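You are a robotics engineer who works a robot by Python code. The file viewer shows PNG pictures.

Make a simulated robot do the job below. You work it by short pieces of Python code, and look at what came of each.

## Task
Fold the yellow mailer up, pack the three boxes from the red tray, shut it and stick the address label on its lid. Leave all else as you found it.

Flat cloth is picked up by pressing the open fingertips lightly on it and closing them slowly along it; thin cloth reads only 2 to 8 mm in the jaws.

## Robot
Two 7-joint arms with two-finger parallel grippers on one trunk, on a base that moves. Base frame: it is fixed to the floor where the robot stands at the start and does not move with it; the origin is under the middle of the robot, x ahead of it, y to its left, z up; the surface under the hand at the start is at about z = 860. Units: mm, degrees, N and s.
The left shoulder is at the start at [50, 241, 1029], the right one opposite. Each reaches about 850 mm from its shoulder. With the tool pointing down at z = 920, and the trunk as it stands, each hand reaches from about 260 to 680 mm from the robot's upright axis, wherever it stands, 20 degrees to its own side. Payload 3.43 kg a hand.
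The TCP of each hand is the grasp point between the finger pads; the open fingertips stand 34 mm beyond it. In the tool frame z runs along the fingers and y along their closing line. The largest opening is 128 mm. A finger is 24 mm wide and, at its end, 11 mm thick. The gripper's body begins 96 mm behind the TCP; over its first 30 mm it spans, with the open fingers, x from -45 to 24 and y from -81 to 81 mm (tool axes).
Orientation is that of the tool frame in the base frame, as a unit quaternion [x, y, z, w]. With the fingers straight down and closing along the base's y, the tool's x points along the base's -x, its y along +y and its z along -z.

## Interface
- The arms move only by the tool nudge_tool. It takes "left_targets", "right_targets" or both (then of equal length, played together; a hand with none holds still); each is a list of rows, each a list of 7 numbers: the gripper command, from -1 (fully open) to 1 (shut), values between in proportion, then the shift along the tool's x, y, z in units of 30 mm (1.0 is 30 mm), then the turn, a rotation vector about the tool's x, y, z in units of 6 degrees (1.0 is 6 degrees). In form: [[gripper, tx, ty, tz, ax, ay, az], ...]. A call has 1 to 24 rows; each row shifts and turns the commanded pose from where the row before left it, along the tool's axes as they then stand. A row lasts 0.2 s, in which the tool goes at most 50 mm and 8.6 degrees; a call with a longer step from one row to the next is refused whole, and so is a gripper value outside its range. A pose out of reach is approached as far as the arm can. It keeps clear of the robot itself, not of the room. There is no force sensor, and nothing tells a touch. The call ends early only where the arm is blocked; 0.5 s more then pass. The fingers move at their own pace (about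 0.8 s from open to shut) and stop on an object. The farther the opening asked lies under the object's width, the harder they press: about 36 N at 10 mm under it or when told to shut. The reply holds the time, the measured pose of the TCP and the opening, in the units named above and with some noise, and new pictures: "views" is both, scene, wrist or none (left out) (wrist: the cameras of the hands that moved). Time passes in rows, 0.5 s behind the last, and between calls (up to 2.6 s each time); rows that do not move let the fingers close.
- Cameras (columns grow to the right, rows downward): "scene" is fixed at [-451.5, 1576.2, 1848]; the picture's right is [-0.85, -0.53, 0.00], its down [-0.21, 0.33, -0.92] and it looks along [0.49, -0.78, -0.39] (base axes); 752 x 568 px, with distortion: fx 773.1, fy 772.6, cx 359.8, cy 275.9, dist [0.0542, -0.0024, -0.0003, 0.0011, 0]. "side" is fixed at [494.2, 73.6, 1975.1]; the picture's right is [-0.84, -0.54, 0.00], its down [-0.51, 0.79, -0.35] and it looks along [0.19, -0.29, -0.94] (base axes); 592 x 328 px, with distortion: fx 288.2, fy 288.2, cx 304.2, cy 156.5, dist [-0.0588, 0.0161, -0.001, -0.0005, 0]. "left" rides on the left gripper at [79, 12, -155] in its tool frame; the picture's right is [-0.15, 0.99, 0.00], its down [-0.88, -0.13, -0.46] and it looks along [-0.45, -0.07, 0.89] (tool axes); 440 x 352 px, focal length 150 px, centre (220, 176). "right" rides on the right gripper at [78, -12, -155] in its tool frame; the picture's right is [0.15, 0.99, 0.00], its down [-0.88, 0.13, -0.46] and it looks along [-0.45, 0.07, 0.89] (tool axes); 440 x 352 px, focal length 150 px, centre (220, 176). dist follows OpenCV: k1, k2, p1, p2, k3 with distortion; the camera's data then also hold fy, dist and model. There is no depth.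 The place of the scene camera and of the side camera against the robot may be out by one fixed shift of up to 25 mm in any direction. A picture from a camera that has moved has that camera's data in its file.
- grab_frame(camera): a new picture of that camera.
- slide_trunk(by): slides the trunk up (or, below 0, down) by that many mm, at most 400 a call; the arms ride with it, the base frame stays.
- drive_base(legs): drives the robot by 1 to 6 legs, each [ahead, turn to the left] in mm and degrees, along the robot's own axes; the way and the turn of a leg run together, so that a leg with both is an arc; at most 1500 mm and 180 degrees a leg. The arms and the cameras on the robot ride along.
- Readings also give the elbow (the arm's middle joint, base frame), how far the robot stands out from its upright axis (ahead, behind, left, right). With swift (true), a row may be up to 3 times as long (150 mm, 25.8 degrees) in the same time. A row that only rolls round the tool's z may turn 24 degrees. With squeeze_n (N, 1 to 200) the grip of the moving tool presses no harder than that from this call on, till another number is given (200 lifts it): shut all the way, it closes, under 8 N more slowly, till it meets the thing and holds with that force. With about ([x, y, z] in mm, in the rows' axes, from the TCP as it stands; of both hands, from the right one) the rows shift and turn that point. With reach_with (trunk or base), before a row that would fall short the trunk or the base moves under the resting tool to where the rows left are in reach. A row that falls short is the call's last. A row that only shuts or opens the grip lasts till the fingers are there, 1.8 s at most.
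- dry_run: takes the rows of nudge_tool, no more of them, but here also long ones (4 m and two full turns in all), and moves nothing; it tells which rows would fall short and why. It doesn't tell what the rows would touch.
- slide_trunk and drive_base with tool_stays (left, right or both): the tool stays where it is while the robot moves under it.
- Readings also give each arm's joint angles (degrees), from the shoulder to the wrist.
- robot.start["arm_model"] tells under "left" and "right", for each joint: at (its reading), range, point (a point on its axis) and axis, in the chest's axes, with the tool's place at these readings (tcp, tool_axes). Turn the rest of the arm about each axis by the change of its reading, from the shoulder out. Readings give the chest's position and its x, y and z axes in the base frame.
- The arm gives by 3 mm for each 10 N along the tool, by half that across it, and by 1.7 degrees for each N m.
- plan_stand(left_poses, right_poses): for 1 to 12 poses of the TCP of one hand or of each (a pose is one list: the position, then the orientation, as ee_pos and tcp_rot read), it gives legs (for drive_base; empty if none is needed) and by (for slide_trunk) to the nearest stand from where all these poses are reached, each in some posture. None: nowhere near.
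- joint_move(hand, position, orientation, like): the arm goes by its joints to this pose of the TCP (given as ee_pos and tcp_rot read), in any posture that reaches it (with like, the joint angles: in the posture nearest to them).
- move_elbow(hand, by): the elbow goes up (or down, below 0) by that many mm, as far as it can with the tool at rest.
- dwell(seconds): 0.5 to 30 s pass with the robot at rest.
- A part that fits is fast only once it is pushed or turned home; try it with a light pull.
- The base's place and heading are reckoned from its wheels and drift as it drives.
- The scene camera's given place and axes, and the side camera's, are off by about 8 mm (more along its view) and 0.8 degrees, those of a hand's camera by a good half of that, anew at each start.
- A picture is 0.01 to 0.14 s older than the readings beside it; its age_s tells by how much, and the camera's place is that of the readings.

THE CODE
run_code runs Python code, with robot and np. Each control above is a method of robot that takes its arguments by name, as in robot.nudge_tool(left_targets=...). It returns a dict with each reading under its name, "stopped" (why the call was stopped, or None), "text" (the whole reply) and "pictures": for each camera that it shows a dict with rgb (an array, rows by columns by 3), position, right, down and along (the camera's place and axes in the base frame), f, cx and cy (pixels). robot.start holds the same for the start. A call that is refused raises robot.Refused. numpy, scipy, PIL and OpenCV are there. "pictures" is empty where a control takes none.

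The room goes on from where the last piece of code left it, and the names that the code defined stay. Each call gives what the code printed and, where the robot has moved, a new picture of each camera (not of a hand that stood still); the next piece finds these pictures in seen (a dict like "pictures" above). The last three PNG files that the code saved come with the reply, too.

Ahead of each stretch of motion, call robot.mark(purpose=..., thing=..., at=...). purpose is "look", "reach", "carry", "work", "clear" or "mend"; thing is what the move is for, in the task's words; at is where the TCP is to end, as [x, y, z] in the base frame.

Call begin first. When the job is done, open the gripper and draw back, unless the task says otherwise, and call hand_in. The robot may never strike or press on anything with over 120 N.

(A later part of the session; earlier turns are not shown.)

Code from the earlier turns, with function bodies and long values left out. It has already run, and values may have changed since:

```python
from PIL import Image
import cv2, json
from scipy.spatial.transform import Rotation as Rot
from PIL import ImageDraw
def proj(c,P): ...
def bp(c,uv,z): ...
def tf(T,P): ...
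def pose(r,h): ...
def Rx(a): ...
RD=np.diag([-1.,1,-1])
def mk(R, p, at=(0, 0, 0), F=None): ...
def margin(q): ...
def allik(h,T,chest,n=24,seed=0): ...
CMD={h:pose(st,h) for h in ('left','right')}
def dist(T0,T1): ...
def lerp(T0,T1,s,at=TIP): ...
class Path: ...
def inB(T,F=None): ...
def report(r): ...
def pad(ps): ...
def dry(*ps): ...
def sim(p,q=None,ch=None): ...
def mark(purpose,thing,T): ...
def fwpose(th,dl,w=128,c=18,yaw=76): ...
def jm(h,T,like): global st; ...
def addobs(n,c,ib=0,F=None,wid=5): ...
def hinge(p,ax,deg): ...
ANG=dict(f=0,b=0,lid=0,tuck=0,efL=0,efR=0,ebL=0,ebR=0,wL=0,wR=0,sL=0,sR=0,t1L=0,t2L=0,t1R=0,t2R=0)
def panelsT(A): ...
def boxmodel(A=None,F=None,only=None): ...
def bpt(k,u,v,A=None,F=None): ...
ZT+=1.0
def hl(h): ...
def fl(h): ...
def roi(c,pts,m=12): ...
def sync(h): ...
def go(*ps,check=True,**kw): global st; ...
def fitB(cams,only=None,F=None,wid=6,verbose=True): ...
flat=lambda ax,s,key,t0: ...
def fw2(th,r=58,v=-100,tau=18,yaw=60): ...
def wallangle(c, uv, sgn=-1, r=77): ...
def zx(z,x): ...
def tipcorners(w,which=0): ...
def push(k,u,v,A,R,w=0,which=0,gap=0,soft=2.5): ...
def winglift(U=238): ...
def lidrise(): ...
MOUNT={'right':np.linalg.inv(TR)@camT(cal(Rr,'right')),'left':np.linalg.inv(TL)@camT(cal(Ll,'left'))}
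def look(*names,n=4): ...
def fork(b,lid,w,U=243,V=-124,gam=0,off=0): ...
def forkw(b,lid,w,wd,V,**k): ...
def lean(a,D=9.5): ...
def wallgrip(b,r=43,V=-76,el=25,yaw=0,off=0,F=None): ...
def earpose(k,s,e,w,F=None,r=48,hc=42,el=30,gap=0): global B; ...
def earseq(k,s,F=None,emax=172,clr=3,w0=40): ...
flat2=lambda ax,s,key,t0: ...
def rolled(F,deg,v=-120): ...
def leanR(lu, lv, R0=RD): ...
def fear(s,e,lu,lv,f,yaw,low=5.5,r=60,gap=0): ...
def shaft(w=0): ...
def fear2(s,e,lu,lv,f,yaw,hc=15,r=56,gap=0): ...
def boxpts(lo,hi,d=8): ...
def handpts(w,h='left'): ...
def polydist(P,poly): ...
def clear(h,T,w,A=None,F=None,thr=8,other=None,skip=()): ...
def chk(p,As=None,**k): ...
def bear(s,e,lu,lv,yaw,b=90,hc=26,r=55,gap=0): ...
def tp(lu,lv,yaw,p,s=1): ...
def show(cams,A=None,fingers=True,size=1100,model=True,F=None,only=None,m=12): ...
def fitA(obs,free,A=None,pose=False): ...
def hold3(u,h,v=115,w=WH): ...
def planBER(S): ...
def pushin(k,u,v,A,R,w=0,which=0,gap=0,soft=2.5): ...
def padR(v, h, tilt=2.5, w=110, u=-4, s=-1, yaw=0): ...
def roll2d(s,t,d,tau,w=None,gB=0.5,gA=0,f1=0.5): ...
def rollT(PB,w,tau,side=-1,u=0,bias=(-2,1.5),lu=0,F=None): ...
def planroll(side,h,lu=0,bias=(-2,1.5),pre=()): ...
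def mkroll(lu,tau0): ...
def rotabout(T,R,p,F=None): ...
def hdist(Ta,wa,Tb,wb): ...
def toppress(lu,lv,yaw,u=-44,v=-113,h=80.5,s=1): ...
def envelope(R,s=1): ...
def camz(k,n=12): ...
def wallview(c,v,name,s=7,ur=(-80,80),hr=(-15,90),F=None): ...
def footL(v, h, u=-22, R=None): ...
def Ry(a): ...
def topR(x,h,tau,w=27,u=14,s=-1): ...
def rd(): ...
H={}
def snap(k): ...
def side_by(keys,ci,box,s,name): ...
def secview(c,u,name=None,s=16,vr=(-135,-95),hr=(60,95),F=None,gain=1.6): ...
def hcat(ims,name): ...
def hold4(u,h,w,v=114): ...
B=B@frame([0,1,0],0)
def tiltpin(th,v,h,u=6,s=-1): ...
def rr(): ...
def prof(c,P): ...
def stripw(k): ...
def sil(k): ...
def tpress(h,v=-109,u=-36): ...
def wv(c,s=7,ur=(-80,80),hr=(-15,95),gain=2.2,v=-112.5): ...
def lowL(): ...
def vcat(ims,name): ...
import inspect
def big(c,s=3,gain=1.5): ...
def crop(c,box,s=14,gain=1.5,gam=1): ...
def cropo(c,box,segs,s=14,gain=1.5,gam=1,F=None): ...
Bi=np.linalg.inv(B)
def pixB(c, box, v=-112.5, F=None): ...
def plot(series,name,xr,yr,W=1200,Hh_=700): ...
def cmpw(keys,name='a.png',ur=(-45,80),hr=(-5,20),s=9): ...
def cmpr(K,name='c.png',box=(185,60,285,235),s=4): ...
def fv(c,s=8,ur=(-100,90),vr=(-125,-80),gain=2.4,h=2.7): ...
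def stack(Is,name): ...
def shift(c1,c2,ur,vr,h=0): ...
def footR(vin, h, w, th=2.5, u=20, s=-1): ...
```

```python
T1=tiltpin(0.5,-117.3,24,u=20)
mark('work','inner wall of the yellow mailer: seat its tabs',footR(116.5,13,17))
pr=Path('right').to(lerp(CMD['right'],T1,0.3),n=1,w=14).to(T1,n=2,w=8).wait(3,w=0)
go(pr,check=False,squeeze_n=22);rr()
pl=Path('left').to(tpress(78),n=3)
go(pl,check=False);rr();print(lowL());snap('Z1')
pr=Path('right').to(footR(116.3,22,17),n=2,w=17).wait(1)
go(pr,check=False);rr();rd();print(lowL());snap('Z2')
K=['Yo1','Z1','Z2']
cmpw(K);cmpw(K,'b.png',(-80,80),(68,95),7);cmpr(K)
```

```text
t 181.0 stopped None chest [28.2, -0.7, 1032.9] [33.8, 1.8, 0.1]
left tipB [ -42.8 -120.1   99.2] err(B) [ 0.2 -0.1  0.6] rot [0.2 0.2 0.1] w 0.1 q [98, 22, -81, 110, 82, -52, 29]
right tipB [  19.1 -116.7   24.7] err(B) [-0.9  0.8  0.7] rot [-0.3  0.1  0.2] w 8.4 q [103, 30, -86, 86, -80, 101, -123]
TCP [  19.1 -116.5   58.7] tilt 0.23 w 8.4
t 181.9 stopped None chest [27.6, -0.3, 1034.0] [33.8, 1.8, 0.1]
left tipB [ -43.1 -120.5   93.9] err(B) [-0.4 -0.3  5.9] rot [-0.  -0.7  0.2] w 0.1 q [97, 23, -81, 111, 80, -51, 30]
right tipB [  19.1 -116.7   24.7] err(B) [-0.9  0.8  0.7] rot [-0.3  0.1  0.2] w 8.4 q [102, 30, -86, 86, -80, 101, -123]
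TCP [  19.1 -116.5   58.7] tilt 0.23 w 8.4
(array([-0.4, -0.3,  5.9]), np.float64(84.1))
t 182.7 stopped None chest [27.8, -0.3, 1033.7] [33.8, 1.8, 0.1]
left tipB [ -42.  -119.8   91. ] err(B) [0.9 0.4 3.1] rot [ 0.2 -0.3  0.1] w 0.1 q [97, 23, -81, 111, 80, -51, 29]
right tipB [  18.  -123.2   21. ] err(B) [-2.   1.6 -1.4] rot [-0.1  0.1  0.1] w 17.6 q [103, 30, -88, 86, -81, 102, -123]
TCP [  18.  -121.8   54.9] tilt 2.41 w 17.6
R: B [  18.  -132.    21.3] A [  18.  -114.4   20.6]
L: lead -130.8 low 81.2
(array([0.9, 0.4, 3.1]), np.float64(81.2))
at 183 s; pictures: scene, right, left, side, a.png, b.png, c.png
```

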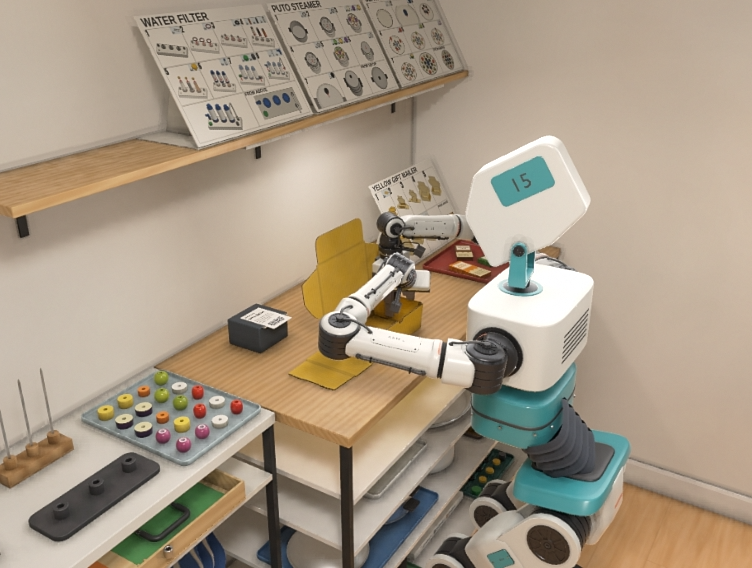

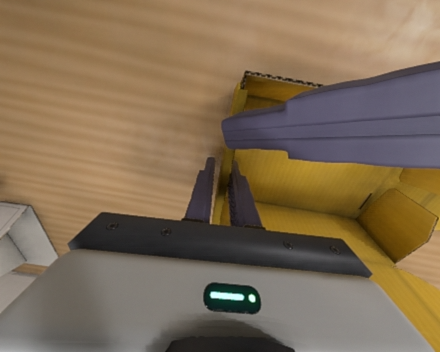

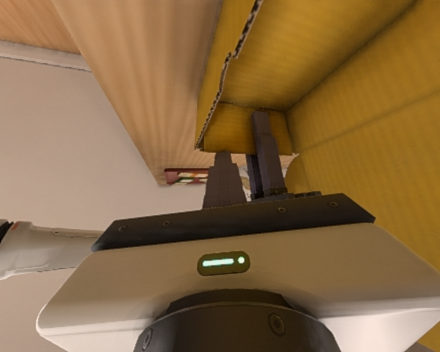

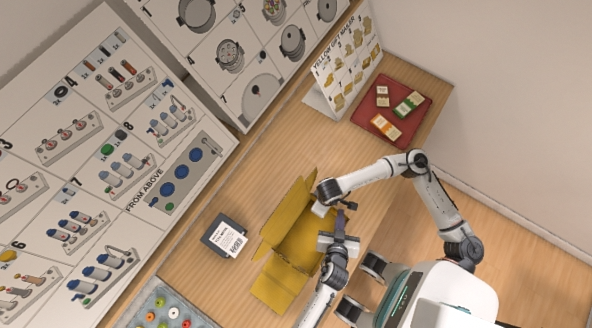

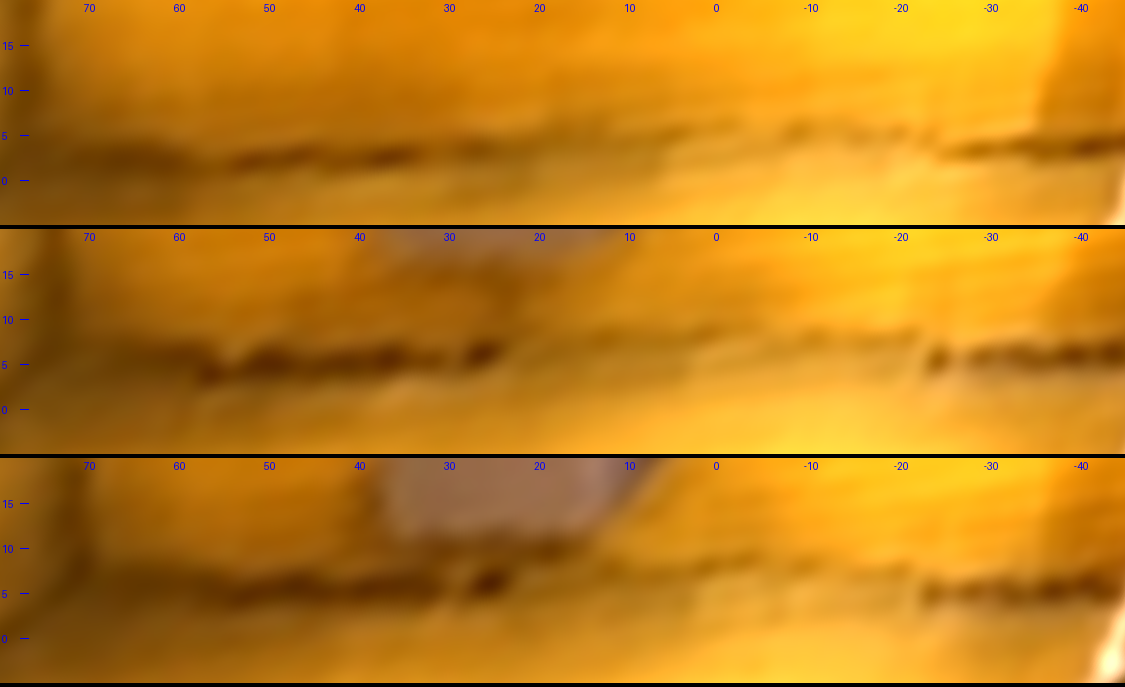

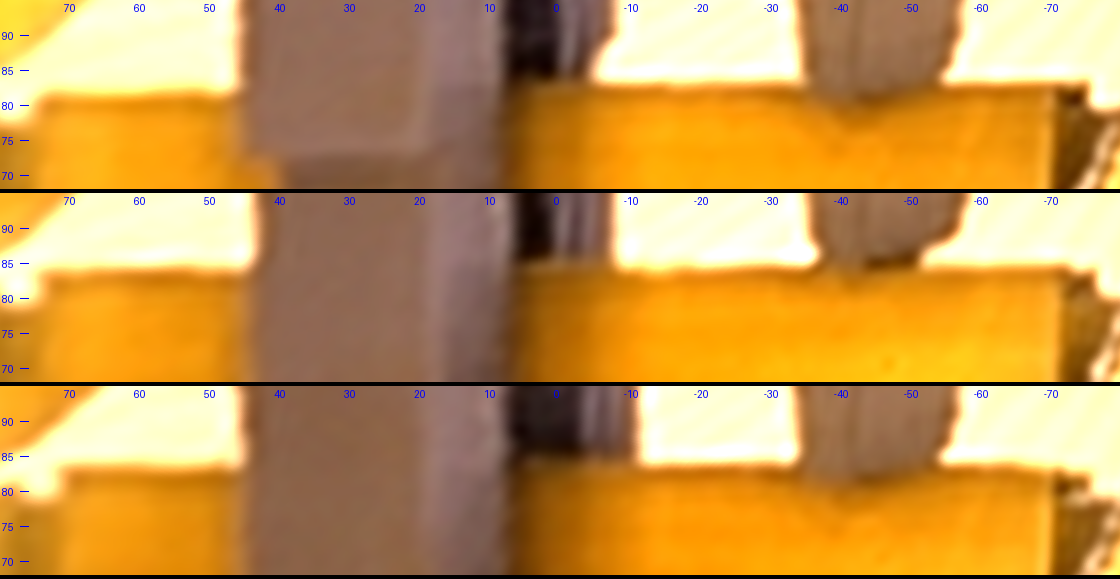

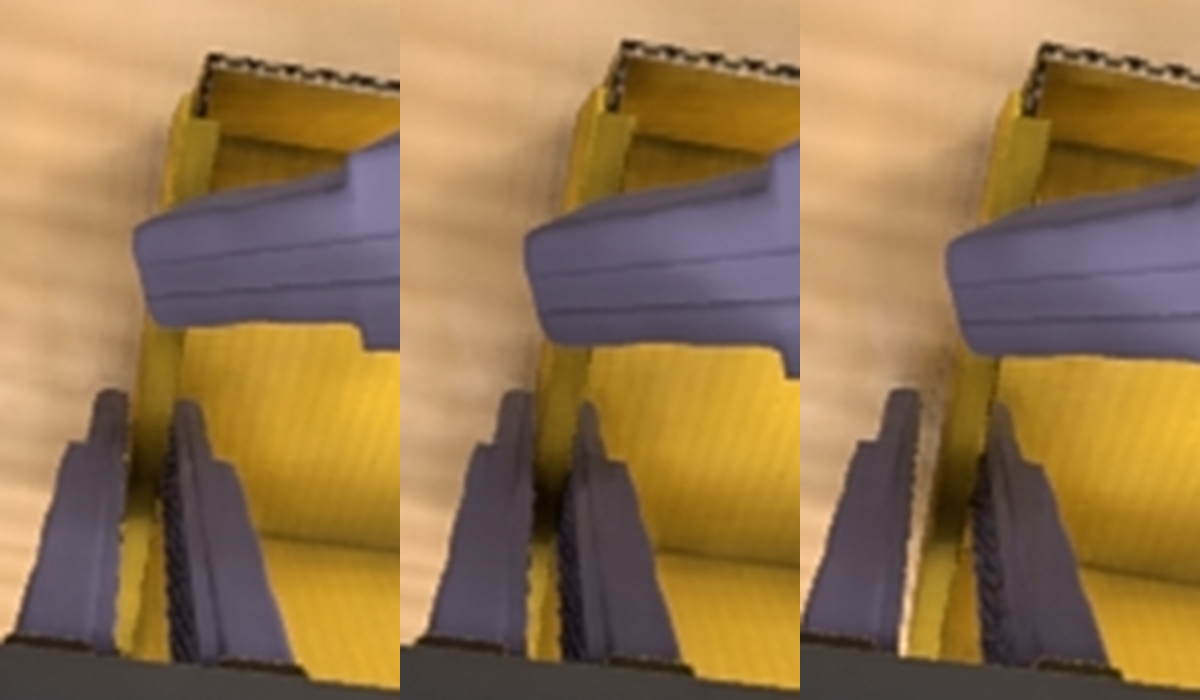

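```python
pl=Path('left').to(tpress(68),n=4).wait(1)
pr=Path('right').to(footR(116.3,16,17),n=5)
go(pl,pr,check=False);rr();rd();print(lowL());snap('Z3')
K=['Yo1','Z2','Z3']
cmpw(K);cmpw(K,'b.png',(-80,80),(68,95),7);cmpr(K)
```

```text
t 184.4 stopped None chest [27.1, 0.0, 1033.8] [33.8, 1.8, 0.1]
left tipB [ -43.9 -119.6   91.7] err(B) [-1.2  1.  13.2] rot [ 0.2 -1.7  0.3] w 0.1 q [96, 23, -81, 112, 78, -50, 30]
right tipB [  18.5 -122.2   14.6] err(B) [-1.5  2.8 -1.8] rot [0.2 0.1 0.1] w 17.2 q [102, 30, -88, 86, -81, 101, -123]
TCP [  18.5 -120.6   48.5] tilt 2.75 w 17.2
R: B [  18.5 -130.8   15. ] A [  18.5 -113.6   14.1]
L: lead -130.4 low 81.8
(array([-1.2,  1. , 13.2]), np.float64(81.8))
at 184 s; pictures: scene, right, side, a.png, b.png, c.png
```

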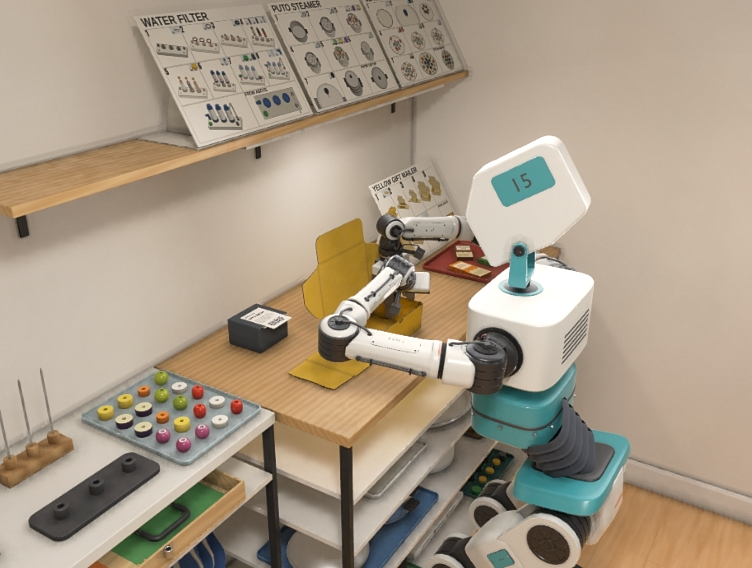

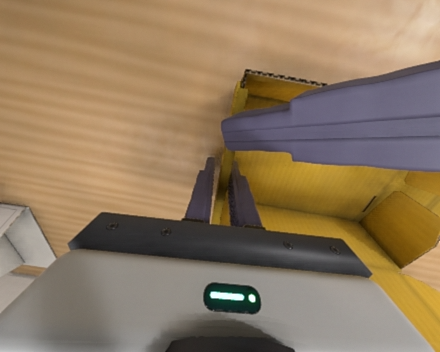

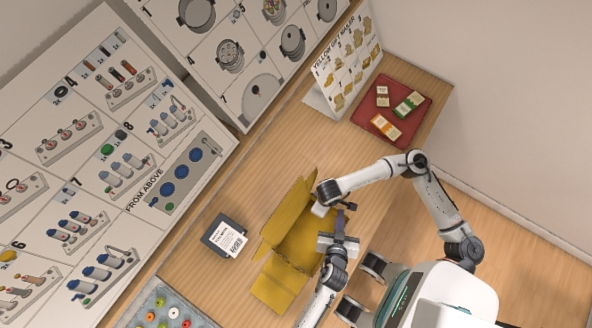

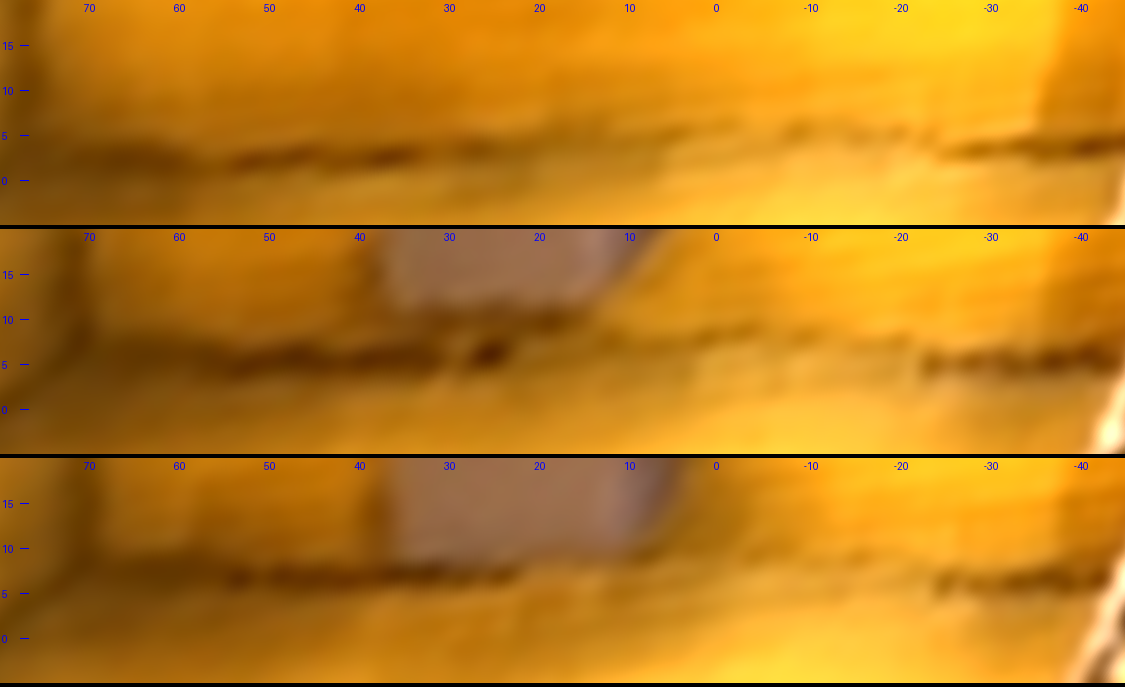

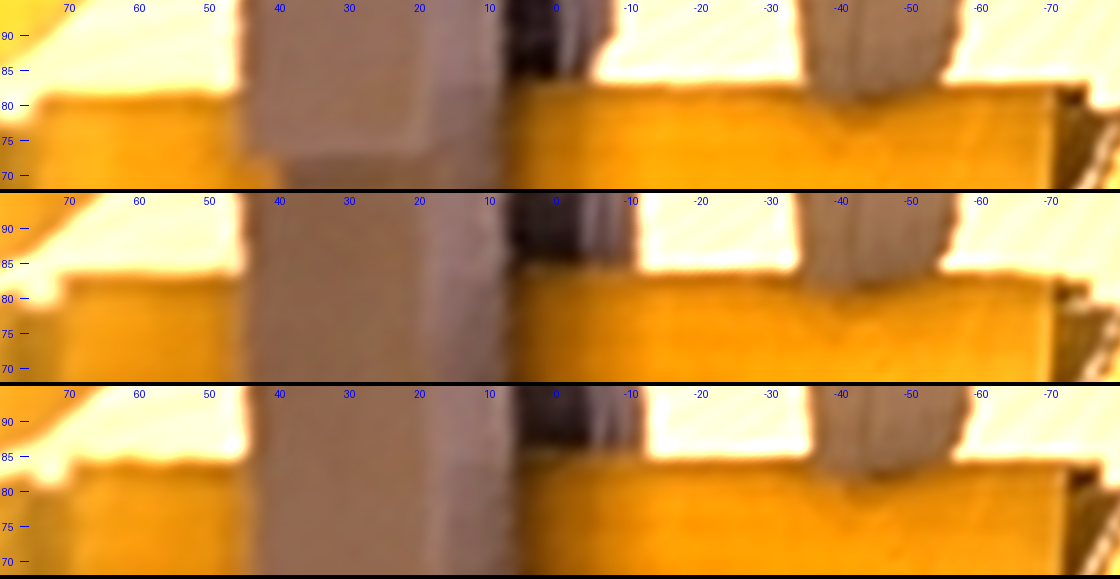

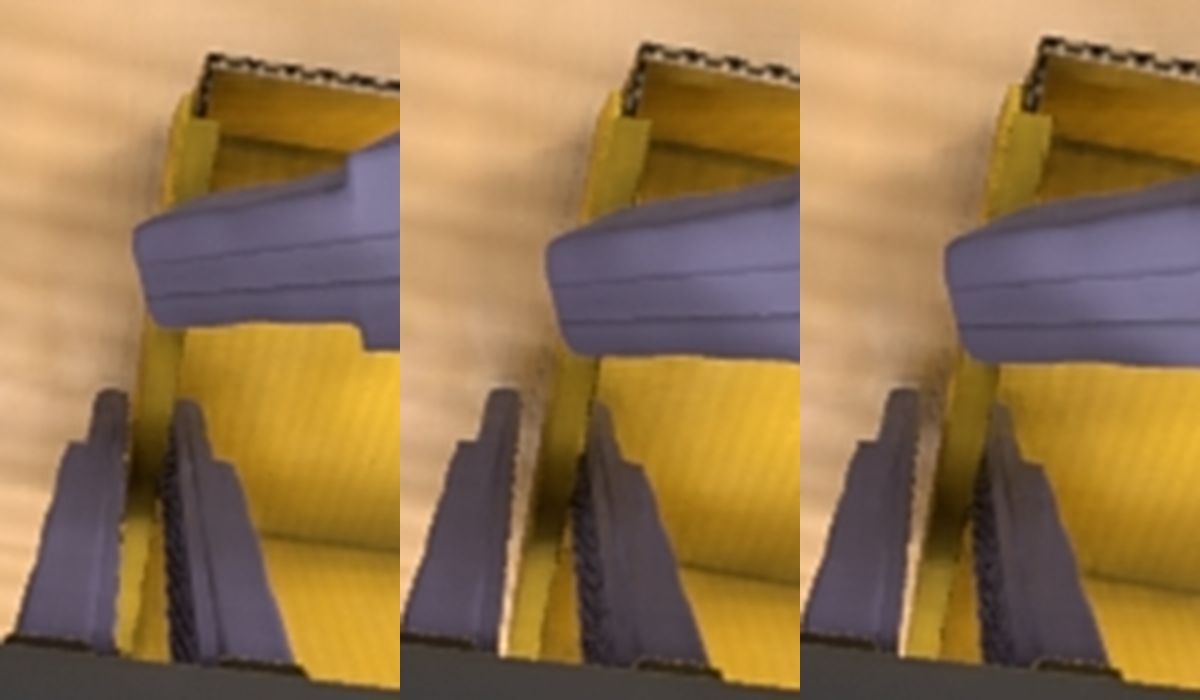

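```python
from scipy.optimize import least_squares
from scipy.ndimage import map_coordinates
def hp(c):
    g=np.log(c['rgb'].astype(np.float32).mean(2)+5);return cv2.GaussianBlur(g,(0,0),0.8)-cv2.GaussianBlur(g,(0,0),4)
def camT(c):
    T=np.eye(4);T[:3,0],T[:3,1],T[:3,2],T[:3,3]=c['right'],c['down'],c['along'],c['position'];return T
ref=H['Z2'][0][0]
M=np.zeros((352,440),np.uint8)
cv2.fillPoly(M,[np.array([(42,4),(198,4),(188,90),(186,150),(195,160),(195,186),(155,188),(95,90)],np.int32)],1)
M2=np.zeros((352,440),np.uint8);cv2.fillPoly(M2,[np.array([(4,4),(30,4),(80,80),(4,70)],np.int32)],1)
ys,xs=np.nonzero(M);d=ref['along']+((xs-220)/150)[:,None]*ref['right']+((ys-176)/150)[:,None]*ref['down']
t=np.clip((ZT-ref['position'][2])/np.minimum(d[:,2],-1e-3),0,1200);P=ref['position']+d*t[:,None]
y2,x2=np.nonzero(M2);d2=ref['along']+((x2-220)/150)[:,None]*ref['right']+((y2-176)/150)[:,None]*ref['down']
P2=ref['position']+d2*((0-ref['position'][2])/d2[:,2])[:,None]
P=np.r_[P,P2];g0=hp(ref)[np.r_[ys,y2],np.r_[xs,x2]]
def reg(c):
    g=hp(c);T0=camT(c)
    def TT(x):
        T=T0.copy();T[:3,:3]=Rot.from_rotvec(np.radians(x[3:])).as_matrix()@T[:3,:3];T[:3,3]+=x[:3];return T
    def f(x):
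        q=tf(np.linalg.inv(TT(x)),P);X=220+150*q[:,0]/q[:,2];Y=176+150*q[:,1]/q[:,2]
        return np.r_[(map_coordinates(g,[Y,X],order=1,mode='nearest')-g0)/0.01,x[:3]/1.0*3,x[3:]/0.1*3]
    s=least_squares(f,np.zeros(6),loss='soft_l1',diff_step=None,x_scale=[1,1,1,.1,.1,.1]);return s.x,TT(s.x),np.std(s.fun)
REG={}
for k in ['Y68','Y68t0','Y68t-2','Yo1','Yo2','Yo3','Z1','Z2','Z3']:
    x,T,e=reg(H[k][0][0]);REG[k]=T;Tt=inB(T@np.linalg.inv(MOUNT['left']))
    print(k,x,round(e,2),tf(Tt,tipcorners(0))[3],tf(inB(pose(H[k][1],'left')),tipcorners(0))[3])
Image.fromarray((ref['rgb']*(0.5+0.5*((M+M2)>0))[...,None]*1.4).clip(0,255).astype(np.uint8)).resize((880,704)).save('a.png')
```

```text
Y68 [ 0.04 -0.13 -0.    0.18  0.18 -0.  ] 1.58 [ -34.   -110.24   81.18] [ -33.81 -110.32   81.96]
Y68t0 [ 0.03 -0.16 -0.02  0.12  0.13  0.03] 1.35 [ -33.99 -110.34   81.19] [ -33.96 -110.38   81.76]
Y68t-2 [ 0.89 -0.12 -0.19  0.11  0.22  0.02] 1.33 [ -34.11 -111.3    80.91] [ -34.79 -111.34   81.72]
Yo1 [ 1.07 -0.03 -0.01  0.03  0.1  -0.14] 1.74 [ -34.46 -109.91   79.91] [ -34.98 -109.73   80.13]
Yo2 [ 0.41 -0.03 -0.    0.06 -0.02  0.05] 1.78 [ -34.49 -109.76   79.94] [ -35.08 -109.87   80.1 ]
Yo3 [ 0.3   0.17 -0.02 -0.03 -0.12  0.1 ] 1.68 [ -34.68 -109.41   88.21] [ -35.44 -109.67   87.99]
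Z1 [ 1.33  1.06 -0.84  0.17  0.11 -0.11] 1.55 [ -35.37 -108.41   82.63] [ -36.21 -109.54   84.13]
Z2 [0. 0. 0. 0. 0. 0.] 0.0 [ -35.09 -108.74   81.19] [ -35.09 -108.74   81.19]
Z3 [ 2.1  -0.29 -0.4   0.18  0.21 -0.01] 1.48 [ -35.05 -108.87   80.56] [ -36.86 -108.79   81.76]
at 184 s; pictures: a.png
```

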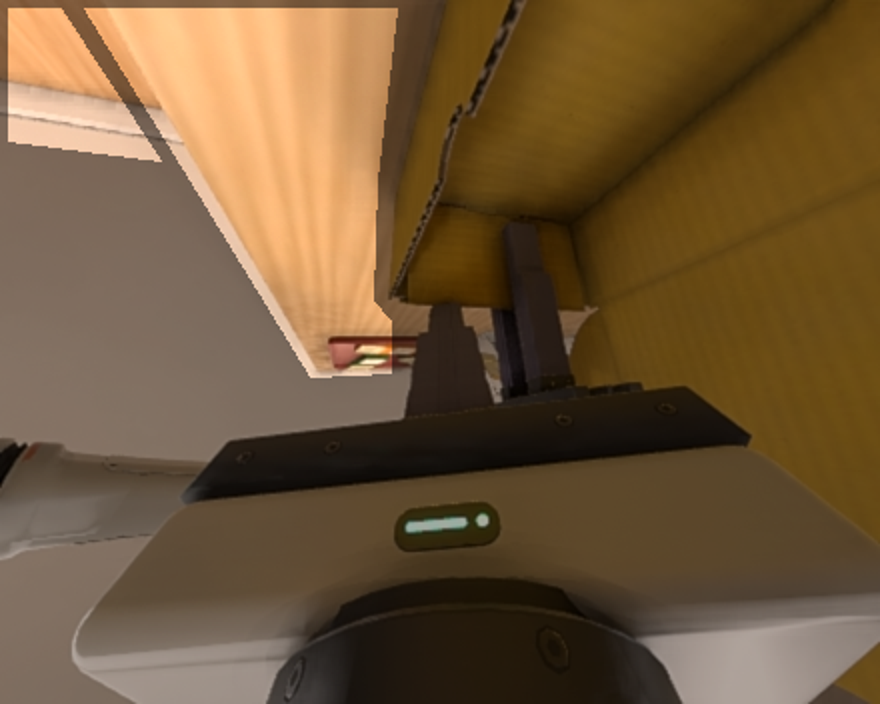

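```python
def regcam(k):
    c=dict(H[k][0][0]);T=REG[k];c['position']=T[:3,3];c['right'],c['down'],c['along']=T[:3,:3].T;return c
K=['Y68t0','Yo1','Yo3','Z1','Z2','Z3']
stack([fv(regcam(k),8,(-85,90),(-128,-108) if k!='Yo3' else (-116,-96),2.2) for k in K],'a.png')
stack([wv(regcam(k),8,(-90,85),(72,90),2.2) for k in K],'b.png')
```

```text
at 184 s; pictures: a.png, b.png
```

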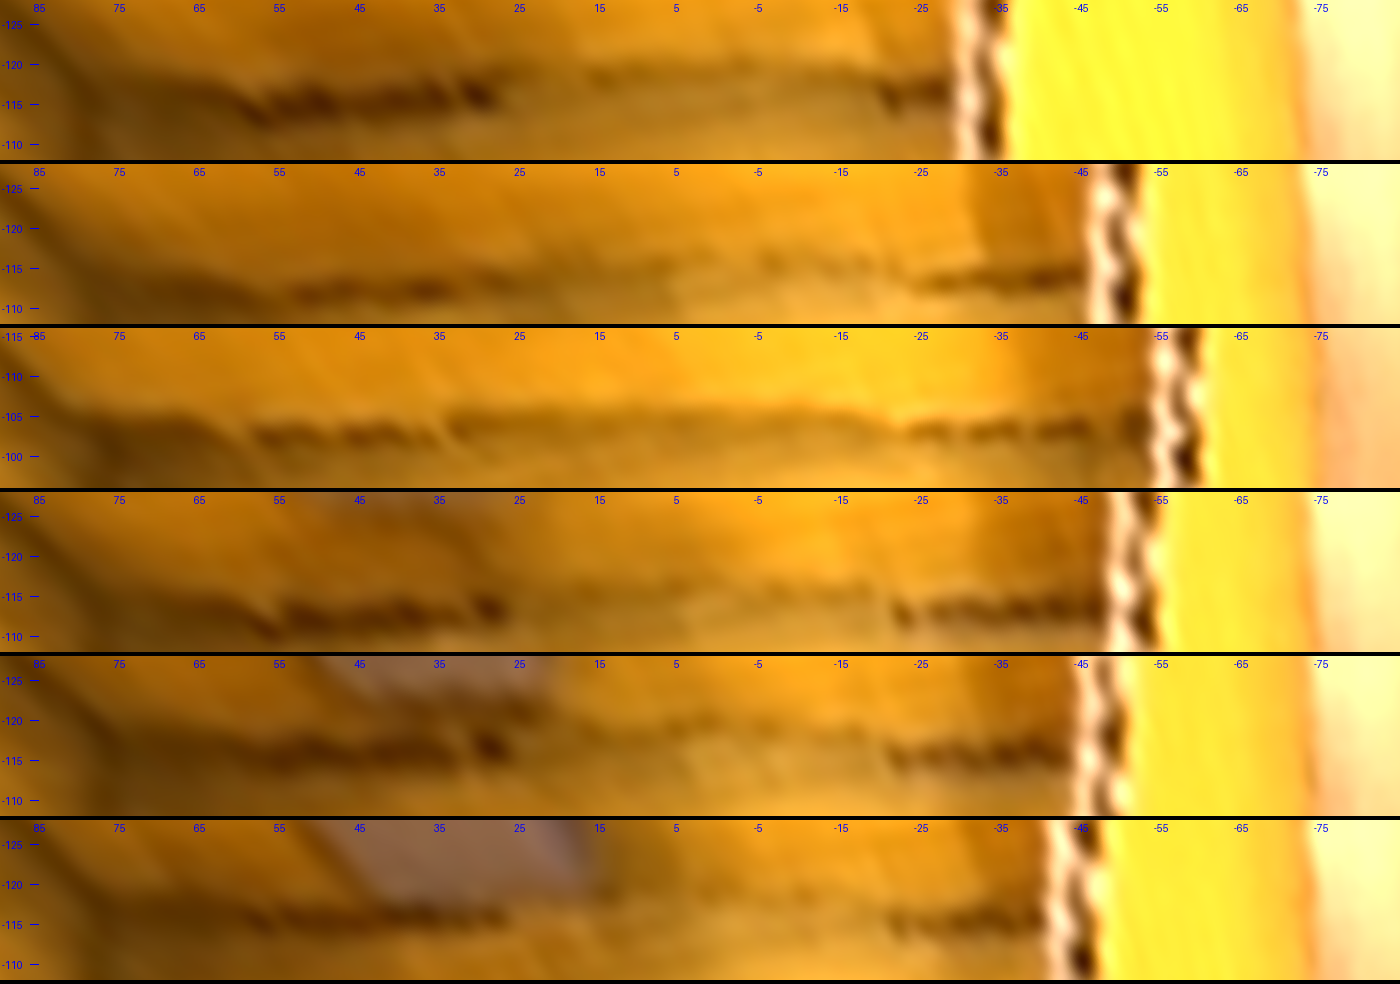

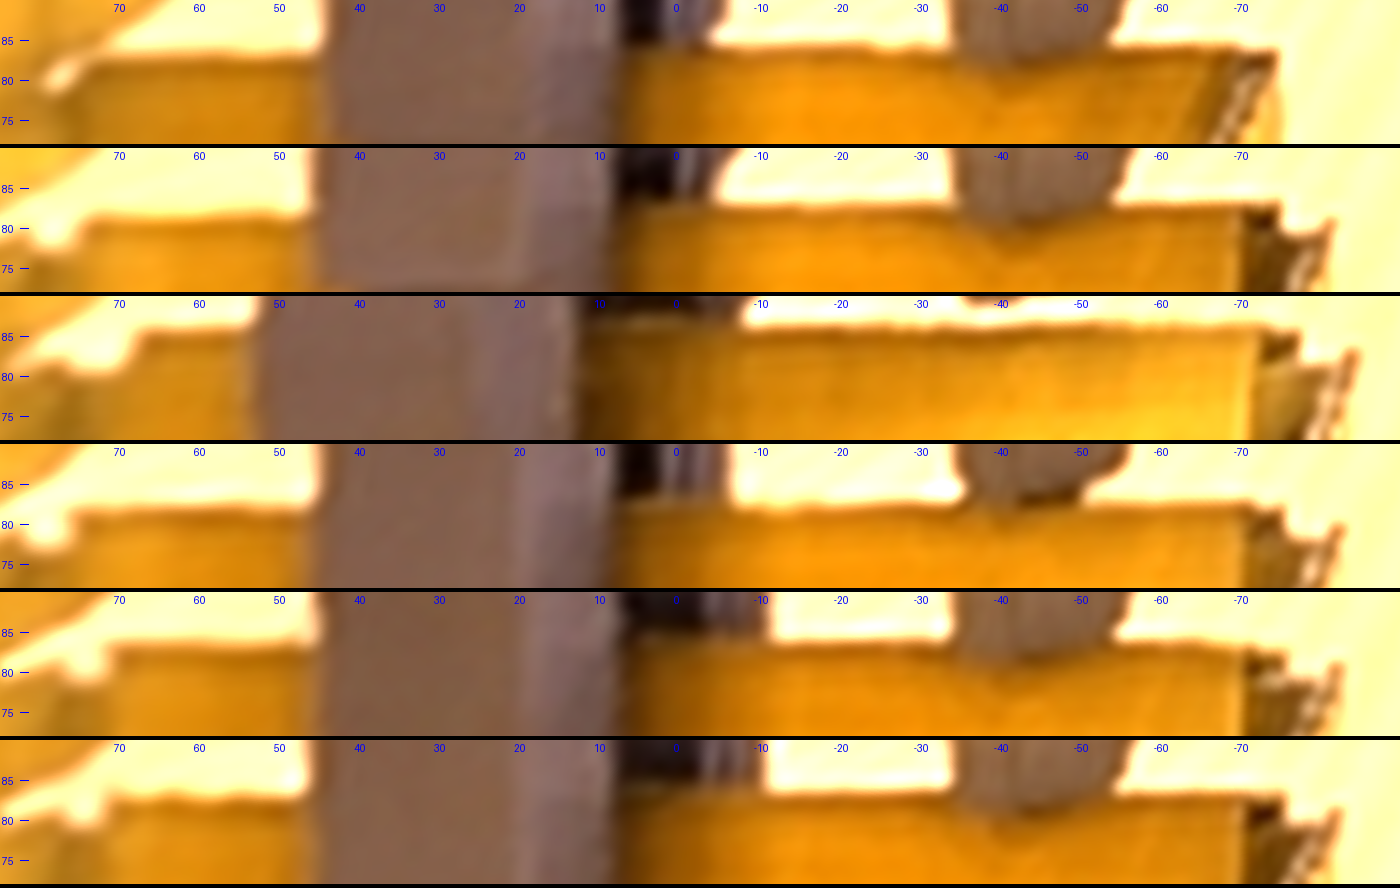

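```python
def pixF(c,box,h=2.7):
    xs,ys=np.meshgrid(np.arange(box[0],box[2]),np.arange(box[1],box[3]))
    d=c['along']+((xs-c['cx'])/c['f'])[...,None]*c['right']+((ys-c['cy'])/c['f'])[...,None]*c['down']
    d=d@Bi[:3,:3].T;o=tf(Bi,c['position']);t=(h-o[2])/d[...,2]
    P=o+d*t[...,None];return P[...,0].ravel(),P[...,1].ravel(),c['rgb'][ys,xs].reshape(-1,3).astype(float)
def profs(K,name,segs=(((-40,-26),(255,0,0)),((-16,0),(0,150,0)),((44,54),(0,0,255)))):
    W,Hh_=1300,190;I=Image.new('RGB',(W,Hh_*len(K)),'white');d=ImageDraw.Draw(I)
    for j,k in enumerate(K):
        U,V,C=pixF(regcam(k),(205,85,295,125));v0=-130 if k!='Yo3' else -118
        X=lambda v:(v-v0)/28*W
        for x in range(v0,v0+29,2): d.line([X(x),j*Hh_,X(x),(j+1)*Hh_],fill=(225,225,225));d.text((X(x)+2,j*Hh_+2),str(x),fill=0)
        d.text((5,j*Hh_+20),k,fill=0)
        for (u0,u1),col in segs:
            if k=='Y68t0' and u0==-40: u0,u1=-28,-23
            m=(U>u0)&(U<u1)&(V>v0)&(V<v0+28);g=np.log(C[m,0]);v=V[m];u=U[m]
            far=np.abs(v-(v0+14))>6;co=np.linalg.lstsq(np.c_[np.ones(far.sum()),u[far]],g[far],rcond=None)[0];g=g-co[0]-co[1]*u
            for a,b in zip(v,g): y=j*Hh_+50-b*200;d.ellipse([X(a)-2,y-2,X(a)+2,y+2],fill=col)
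    I.save(name)
profs(['Y68t0','Yo1','Yo3','Z1','Z2','Z3'],'a.png')
```

```text
at 184 s; pictures: a.png
```

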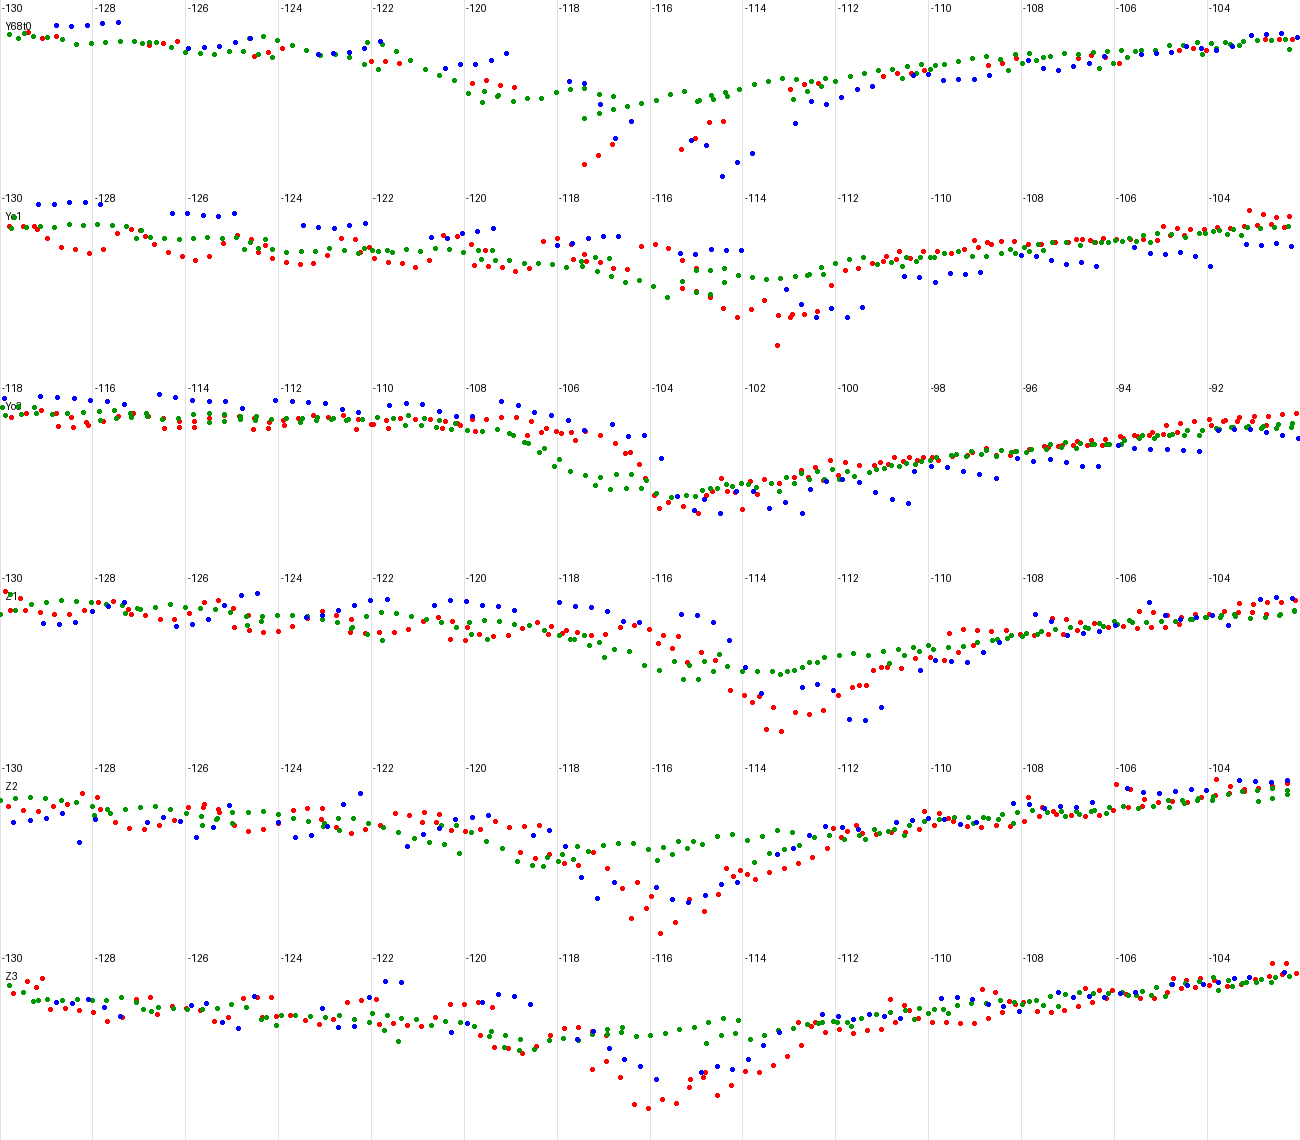

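```python
def hreg(k):
    x,T,e=reg(H[k][0][0]);REG[k]=T;Tt=inB(T@np.linalg.inv(MOUNT['left']));print(k,'finger',tf(Tt,tipcorners(0))[3],'read',tf(inB(pose(H[k][1],'left')),tipcorners(0))[3],round(e,2))
go(Path('right').to(footR(114.3,14,17),n=4),check=False);rd();snap('Z4');hreg('Z4')
go(Path('right').to(footR(112.3,12,17),n=4),check=False);rd();snap('Z5');hreg('Z5')
K=['Yo1','Z3','Z4','Z5']
stack([fv(regcam(k),8,(-85,90),(-128,-104),2.2) for k in K],'a.png')
stack([wv(regcam(k),8,(-90,85),(72,90),2.2) for k in K],'b.png');profs(K,'c.png')
```

```text
t 185.4 stopped None chest [27.1, 0.0, 1033.8] [33.8, 1.8, 0.1]
left tipB [ -43.9 -119.6   91.3] err(B) [-1.2  1.  12.9] rot [ 0.2 -1.5  0.2] w 0.1 q [96, 23, -81, 112, 78, -50, 30]
right tipB [  18.6 -119.9   13.1] err(B) [-1.4  3.1 -1.3] rot [0.2 0.1 0.1] w 17.4 q [102, 30, -88, 86, -82, 101, -123]
R: B [  18.6 -128.6   13.5] A [  18.6 -111.2   12.6]
L: lead -130.4 low 81.4
Z4 finger [ -35.06 -109.01   80.27] read [ -36.92 -108.74   81.4 ] 1.64
t 186.5 stopped None chest [27.1, 0.0, 1033.8] [33.8, 1.8, 0.1]
left tipB [ -42.7 -119.6   91.2] err(B) [-0.   1.  12.8] rot [ 0.2 -1.5  0.2] w 0.1 q [96, 23, -81, 112, 78, -50, 30]
right tipB [  19.  -118.3    9.6] err(B) [-1.   2.7 -2.8] rot [0.2 0.1 0.1] w 17.4 q [102, 30, -88, 86, -82, 101, -122]
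R: B [  18.9 -127.    10. ] A [  19.  -109.6    9.1]
L: lead -130.4 low 81.3
Z5 finger [ -35.16 -108.52   79.96] read [ -35.72 -108.73   81.3 ] 1.71
at 187 s; pictures: scene, right, side, a.png, b.png, c.png
```

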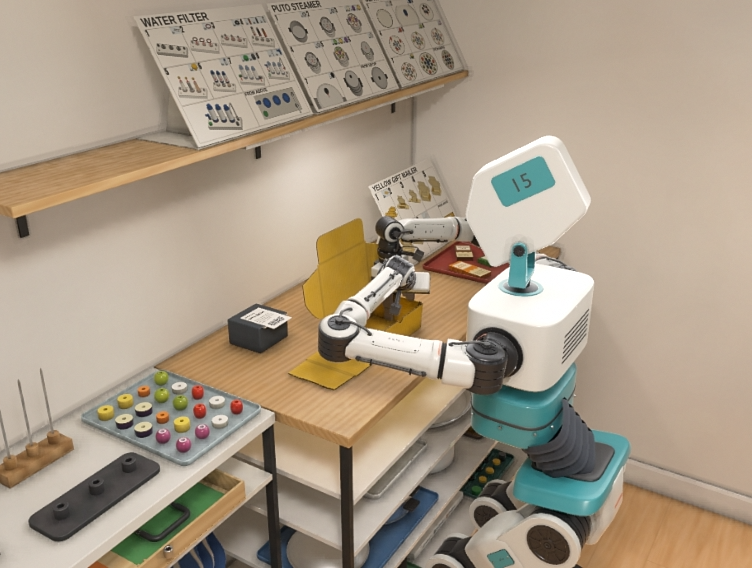

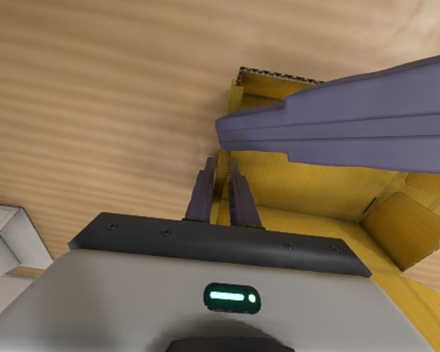

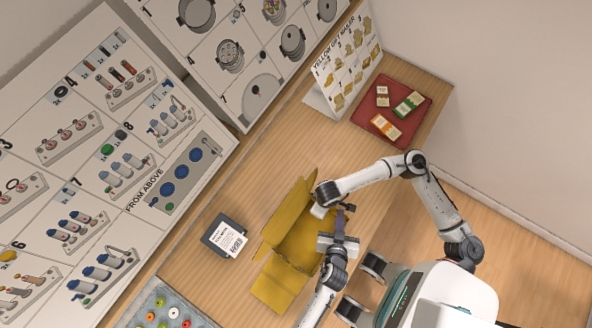

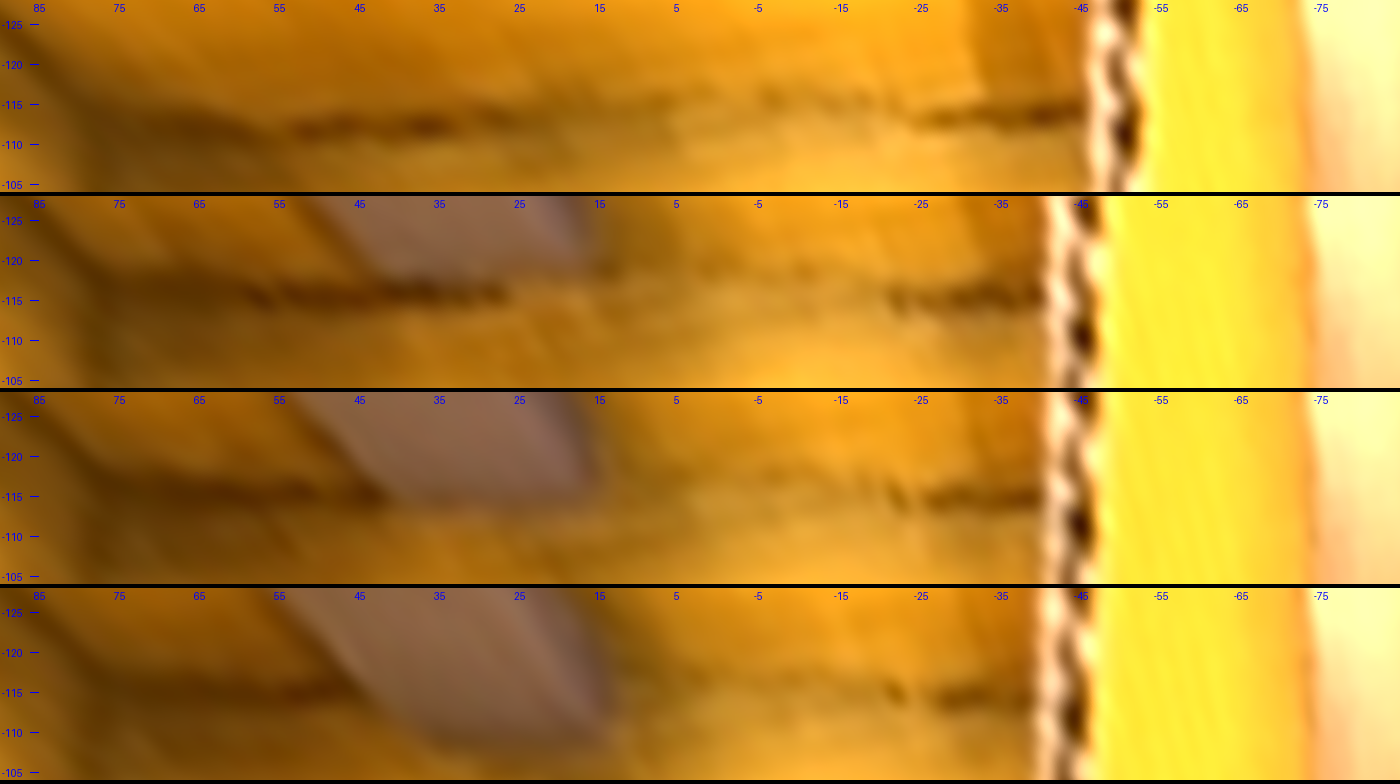

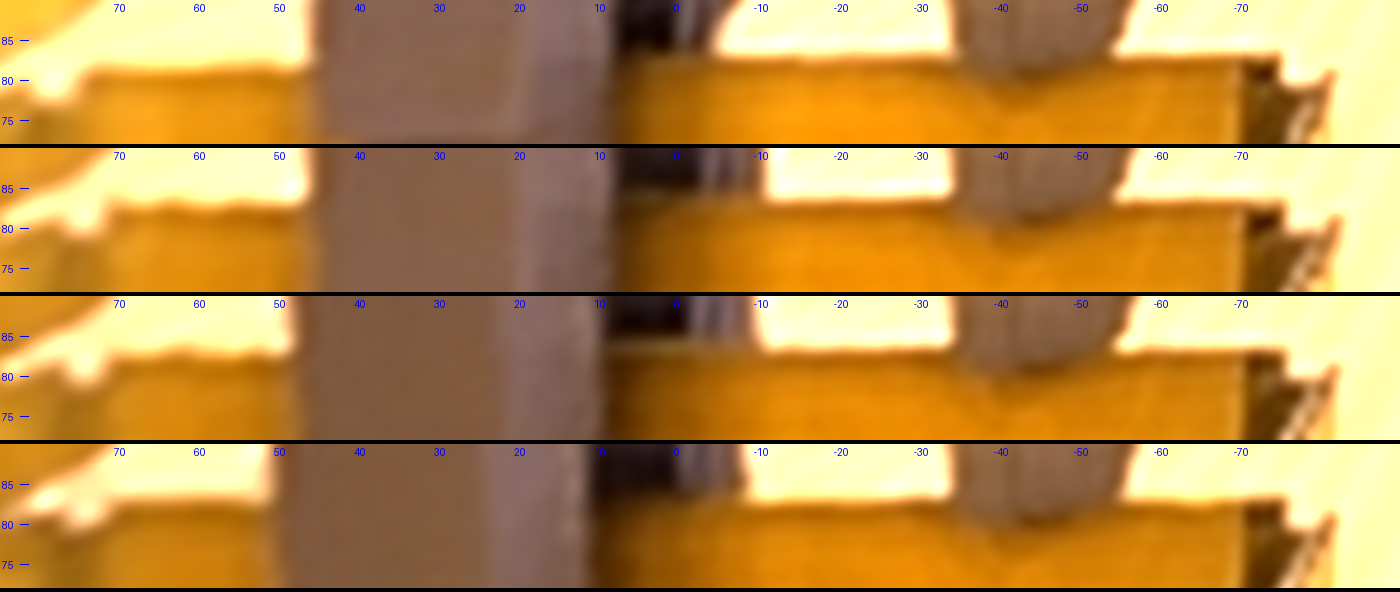

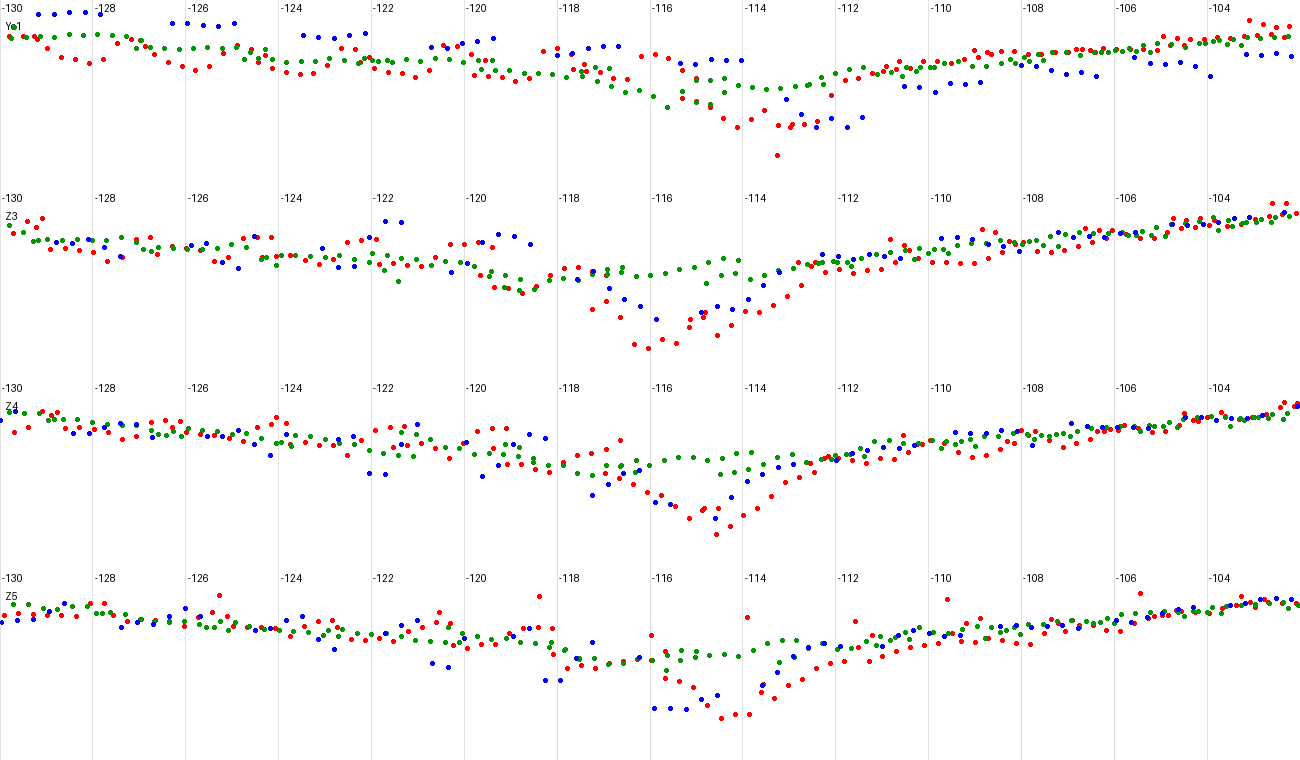

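```python
go(Path('right').to(footR(118,12,17),n=3).wait(1),check=False);rd();snap('Z6');hreg('Z6')
mark('clear','inner wall of the yellow mailer',tpress(88))
pr=Path('right').to(footR(111,14,19),n=3)
pl=Path('left').wait(2).to(tpress(88),n=6)
go(pl,pr,check=False);rd();snap('Z7');hreg('Z7')
K=['Z5','Z6','Z7']
stack([fv(regcam(k),8,(-85,90),(-128,-100),2.2) for k in K],'a.png')
stack([wv(regcam(k),8,(-90,85),(72,92),2.2) for k in K],'b.png');cmpr(K)
```

```text
t 188.1 stopped None chest [27.2, 0.2, 1033.8] [33.8, 1.8, 0.1]
left tipB [ -42.1 -119.7   89.6] err(B) [ 0.6  0.8 11.2] rot [ 0.2 -1.4  0.2] w 0.1 q [96, 23, -81, 112, 78, -50, 30]
right tipB [  18.5 -123.2   10.1] err(B) [-1.5  3.3 -2.3] rot [-0.1 -0.  -0. ] w 17.8 q [102, 30, -88, 86, -82, 101, -123]
R: B [  18.6 -132.1   10.4] A [  18.5 -114.3    9.7]
L: lead -130.6 low 79.7
Z6 finger [ -35.19 -108.87   79.29] read [ -35.13 -108.85   79.66] 1.66
t 190.8 stopped None chest [27.7, -0.2, 1035.5] [33.8, 1.8, 0.1]
left tipB [ -43.2 -119.6   97.3] err(B) [-0.3  0.4 -0.3] rot [0.  0.2 0. ] w 0.1 q [98, 22, -81, 110, 81, -51, 29]
right tipB [  19.8 -117.9   11.9] err(B) [-0.2  2.7 -2.6] rot [ 0.1 -0.   0.1] w 17.3 q [102, 30, -88, 86, -82, 101, -122]
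R: B [  19.8 -126.5   12.3] A [  19.8 -109.3   11.5]
L: lead -130.7 low 87.6
Z7 finger [ -34.29 -108.57   86.51] read [ -36.35 -108.44   87.63] 1.84
at 191 s; pictures: scene, left, side, a.png, b.png, c.png
```

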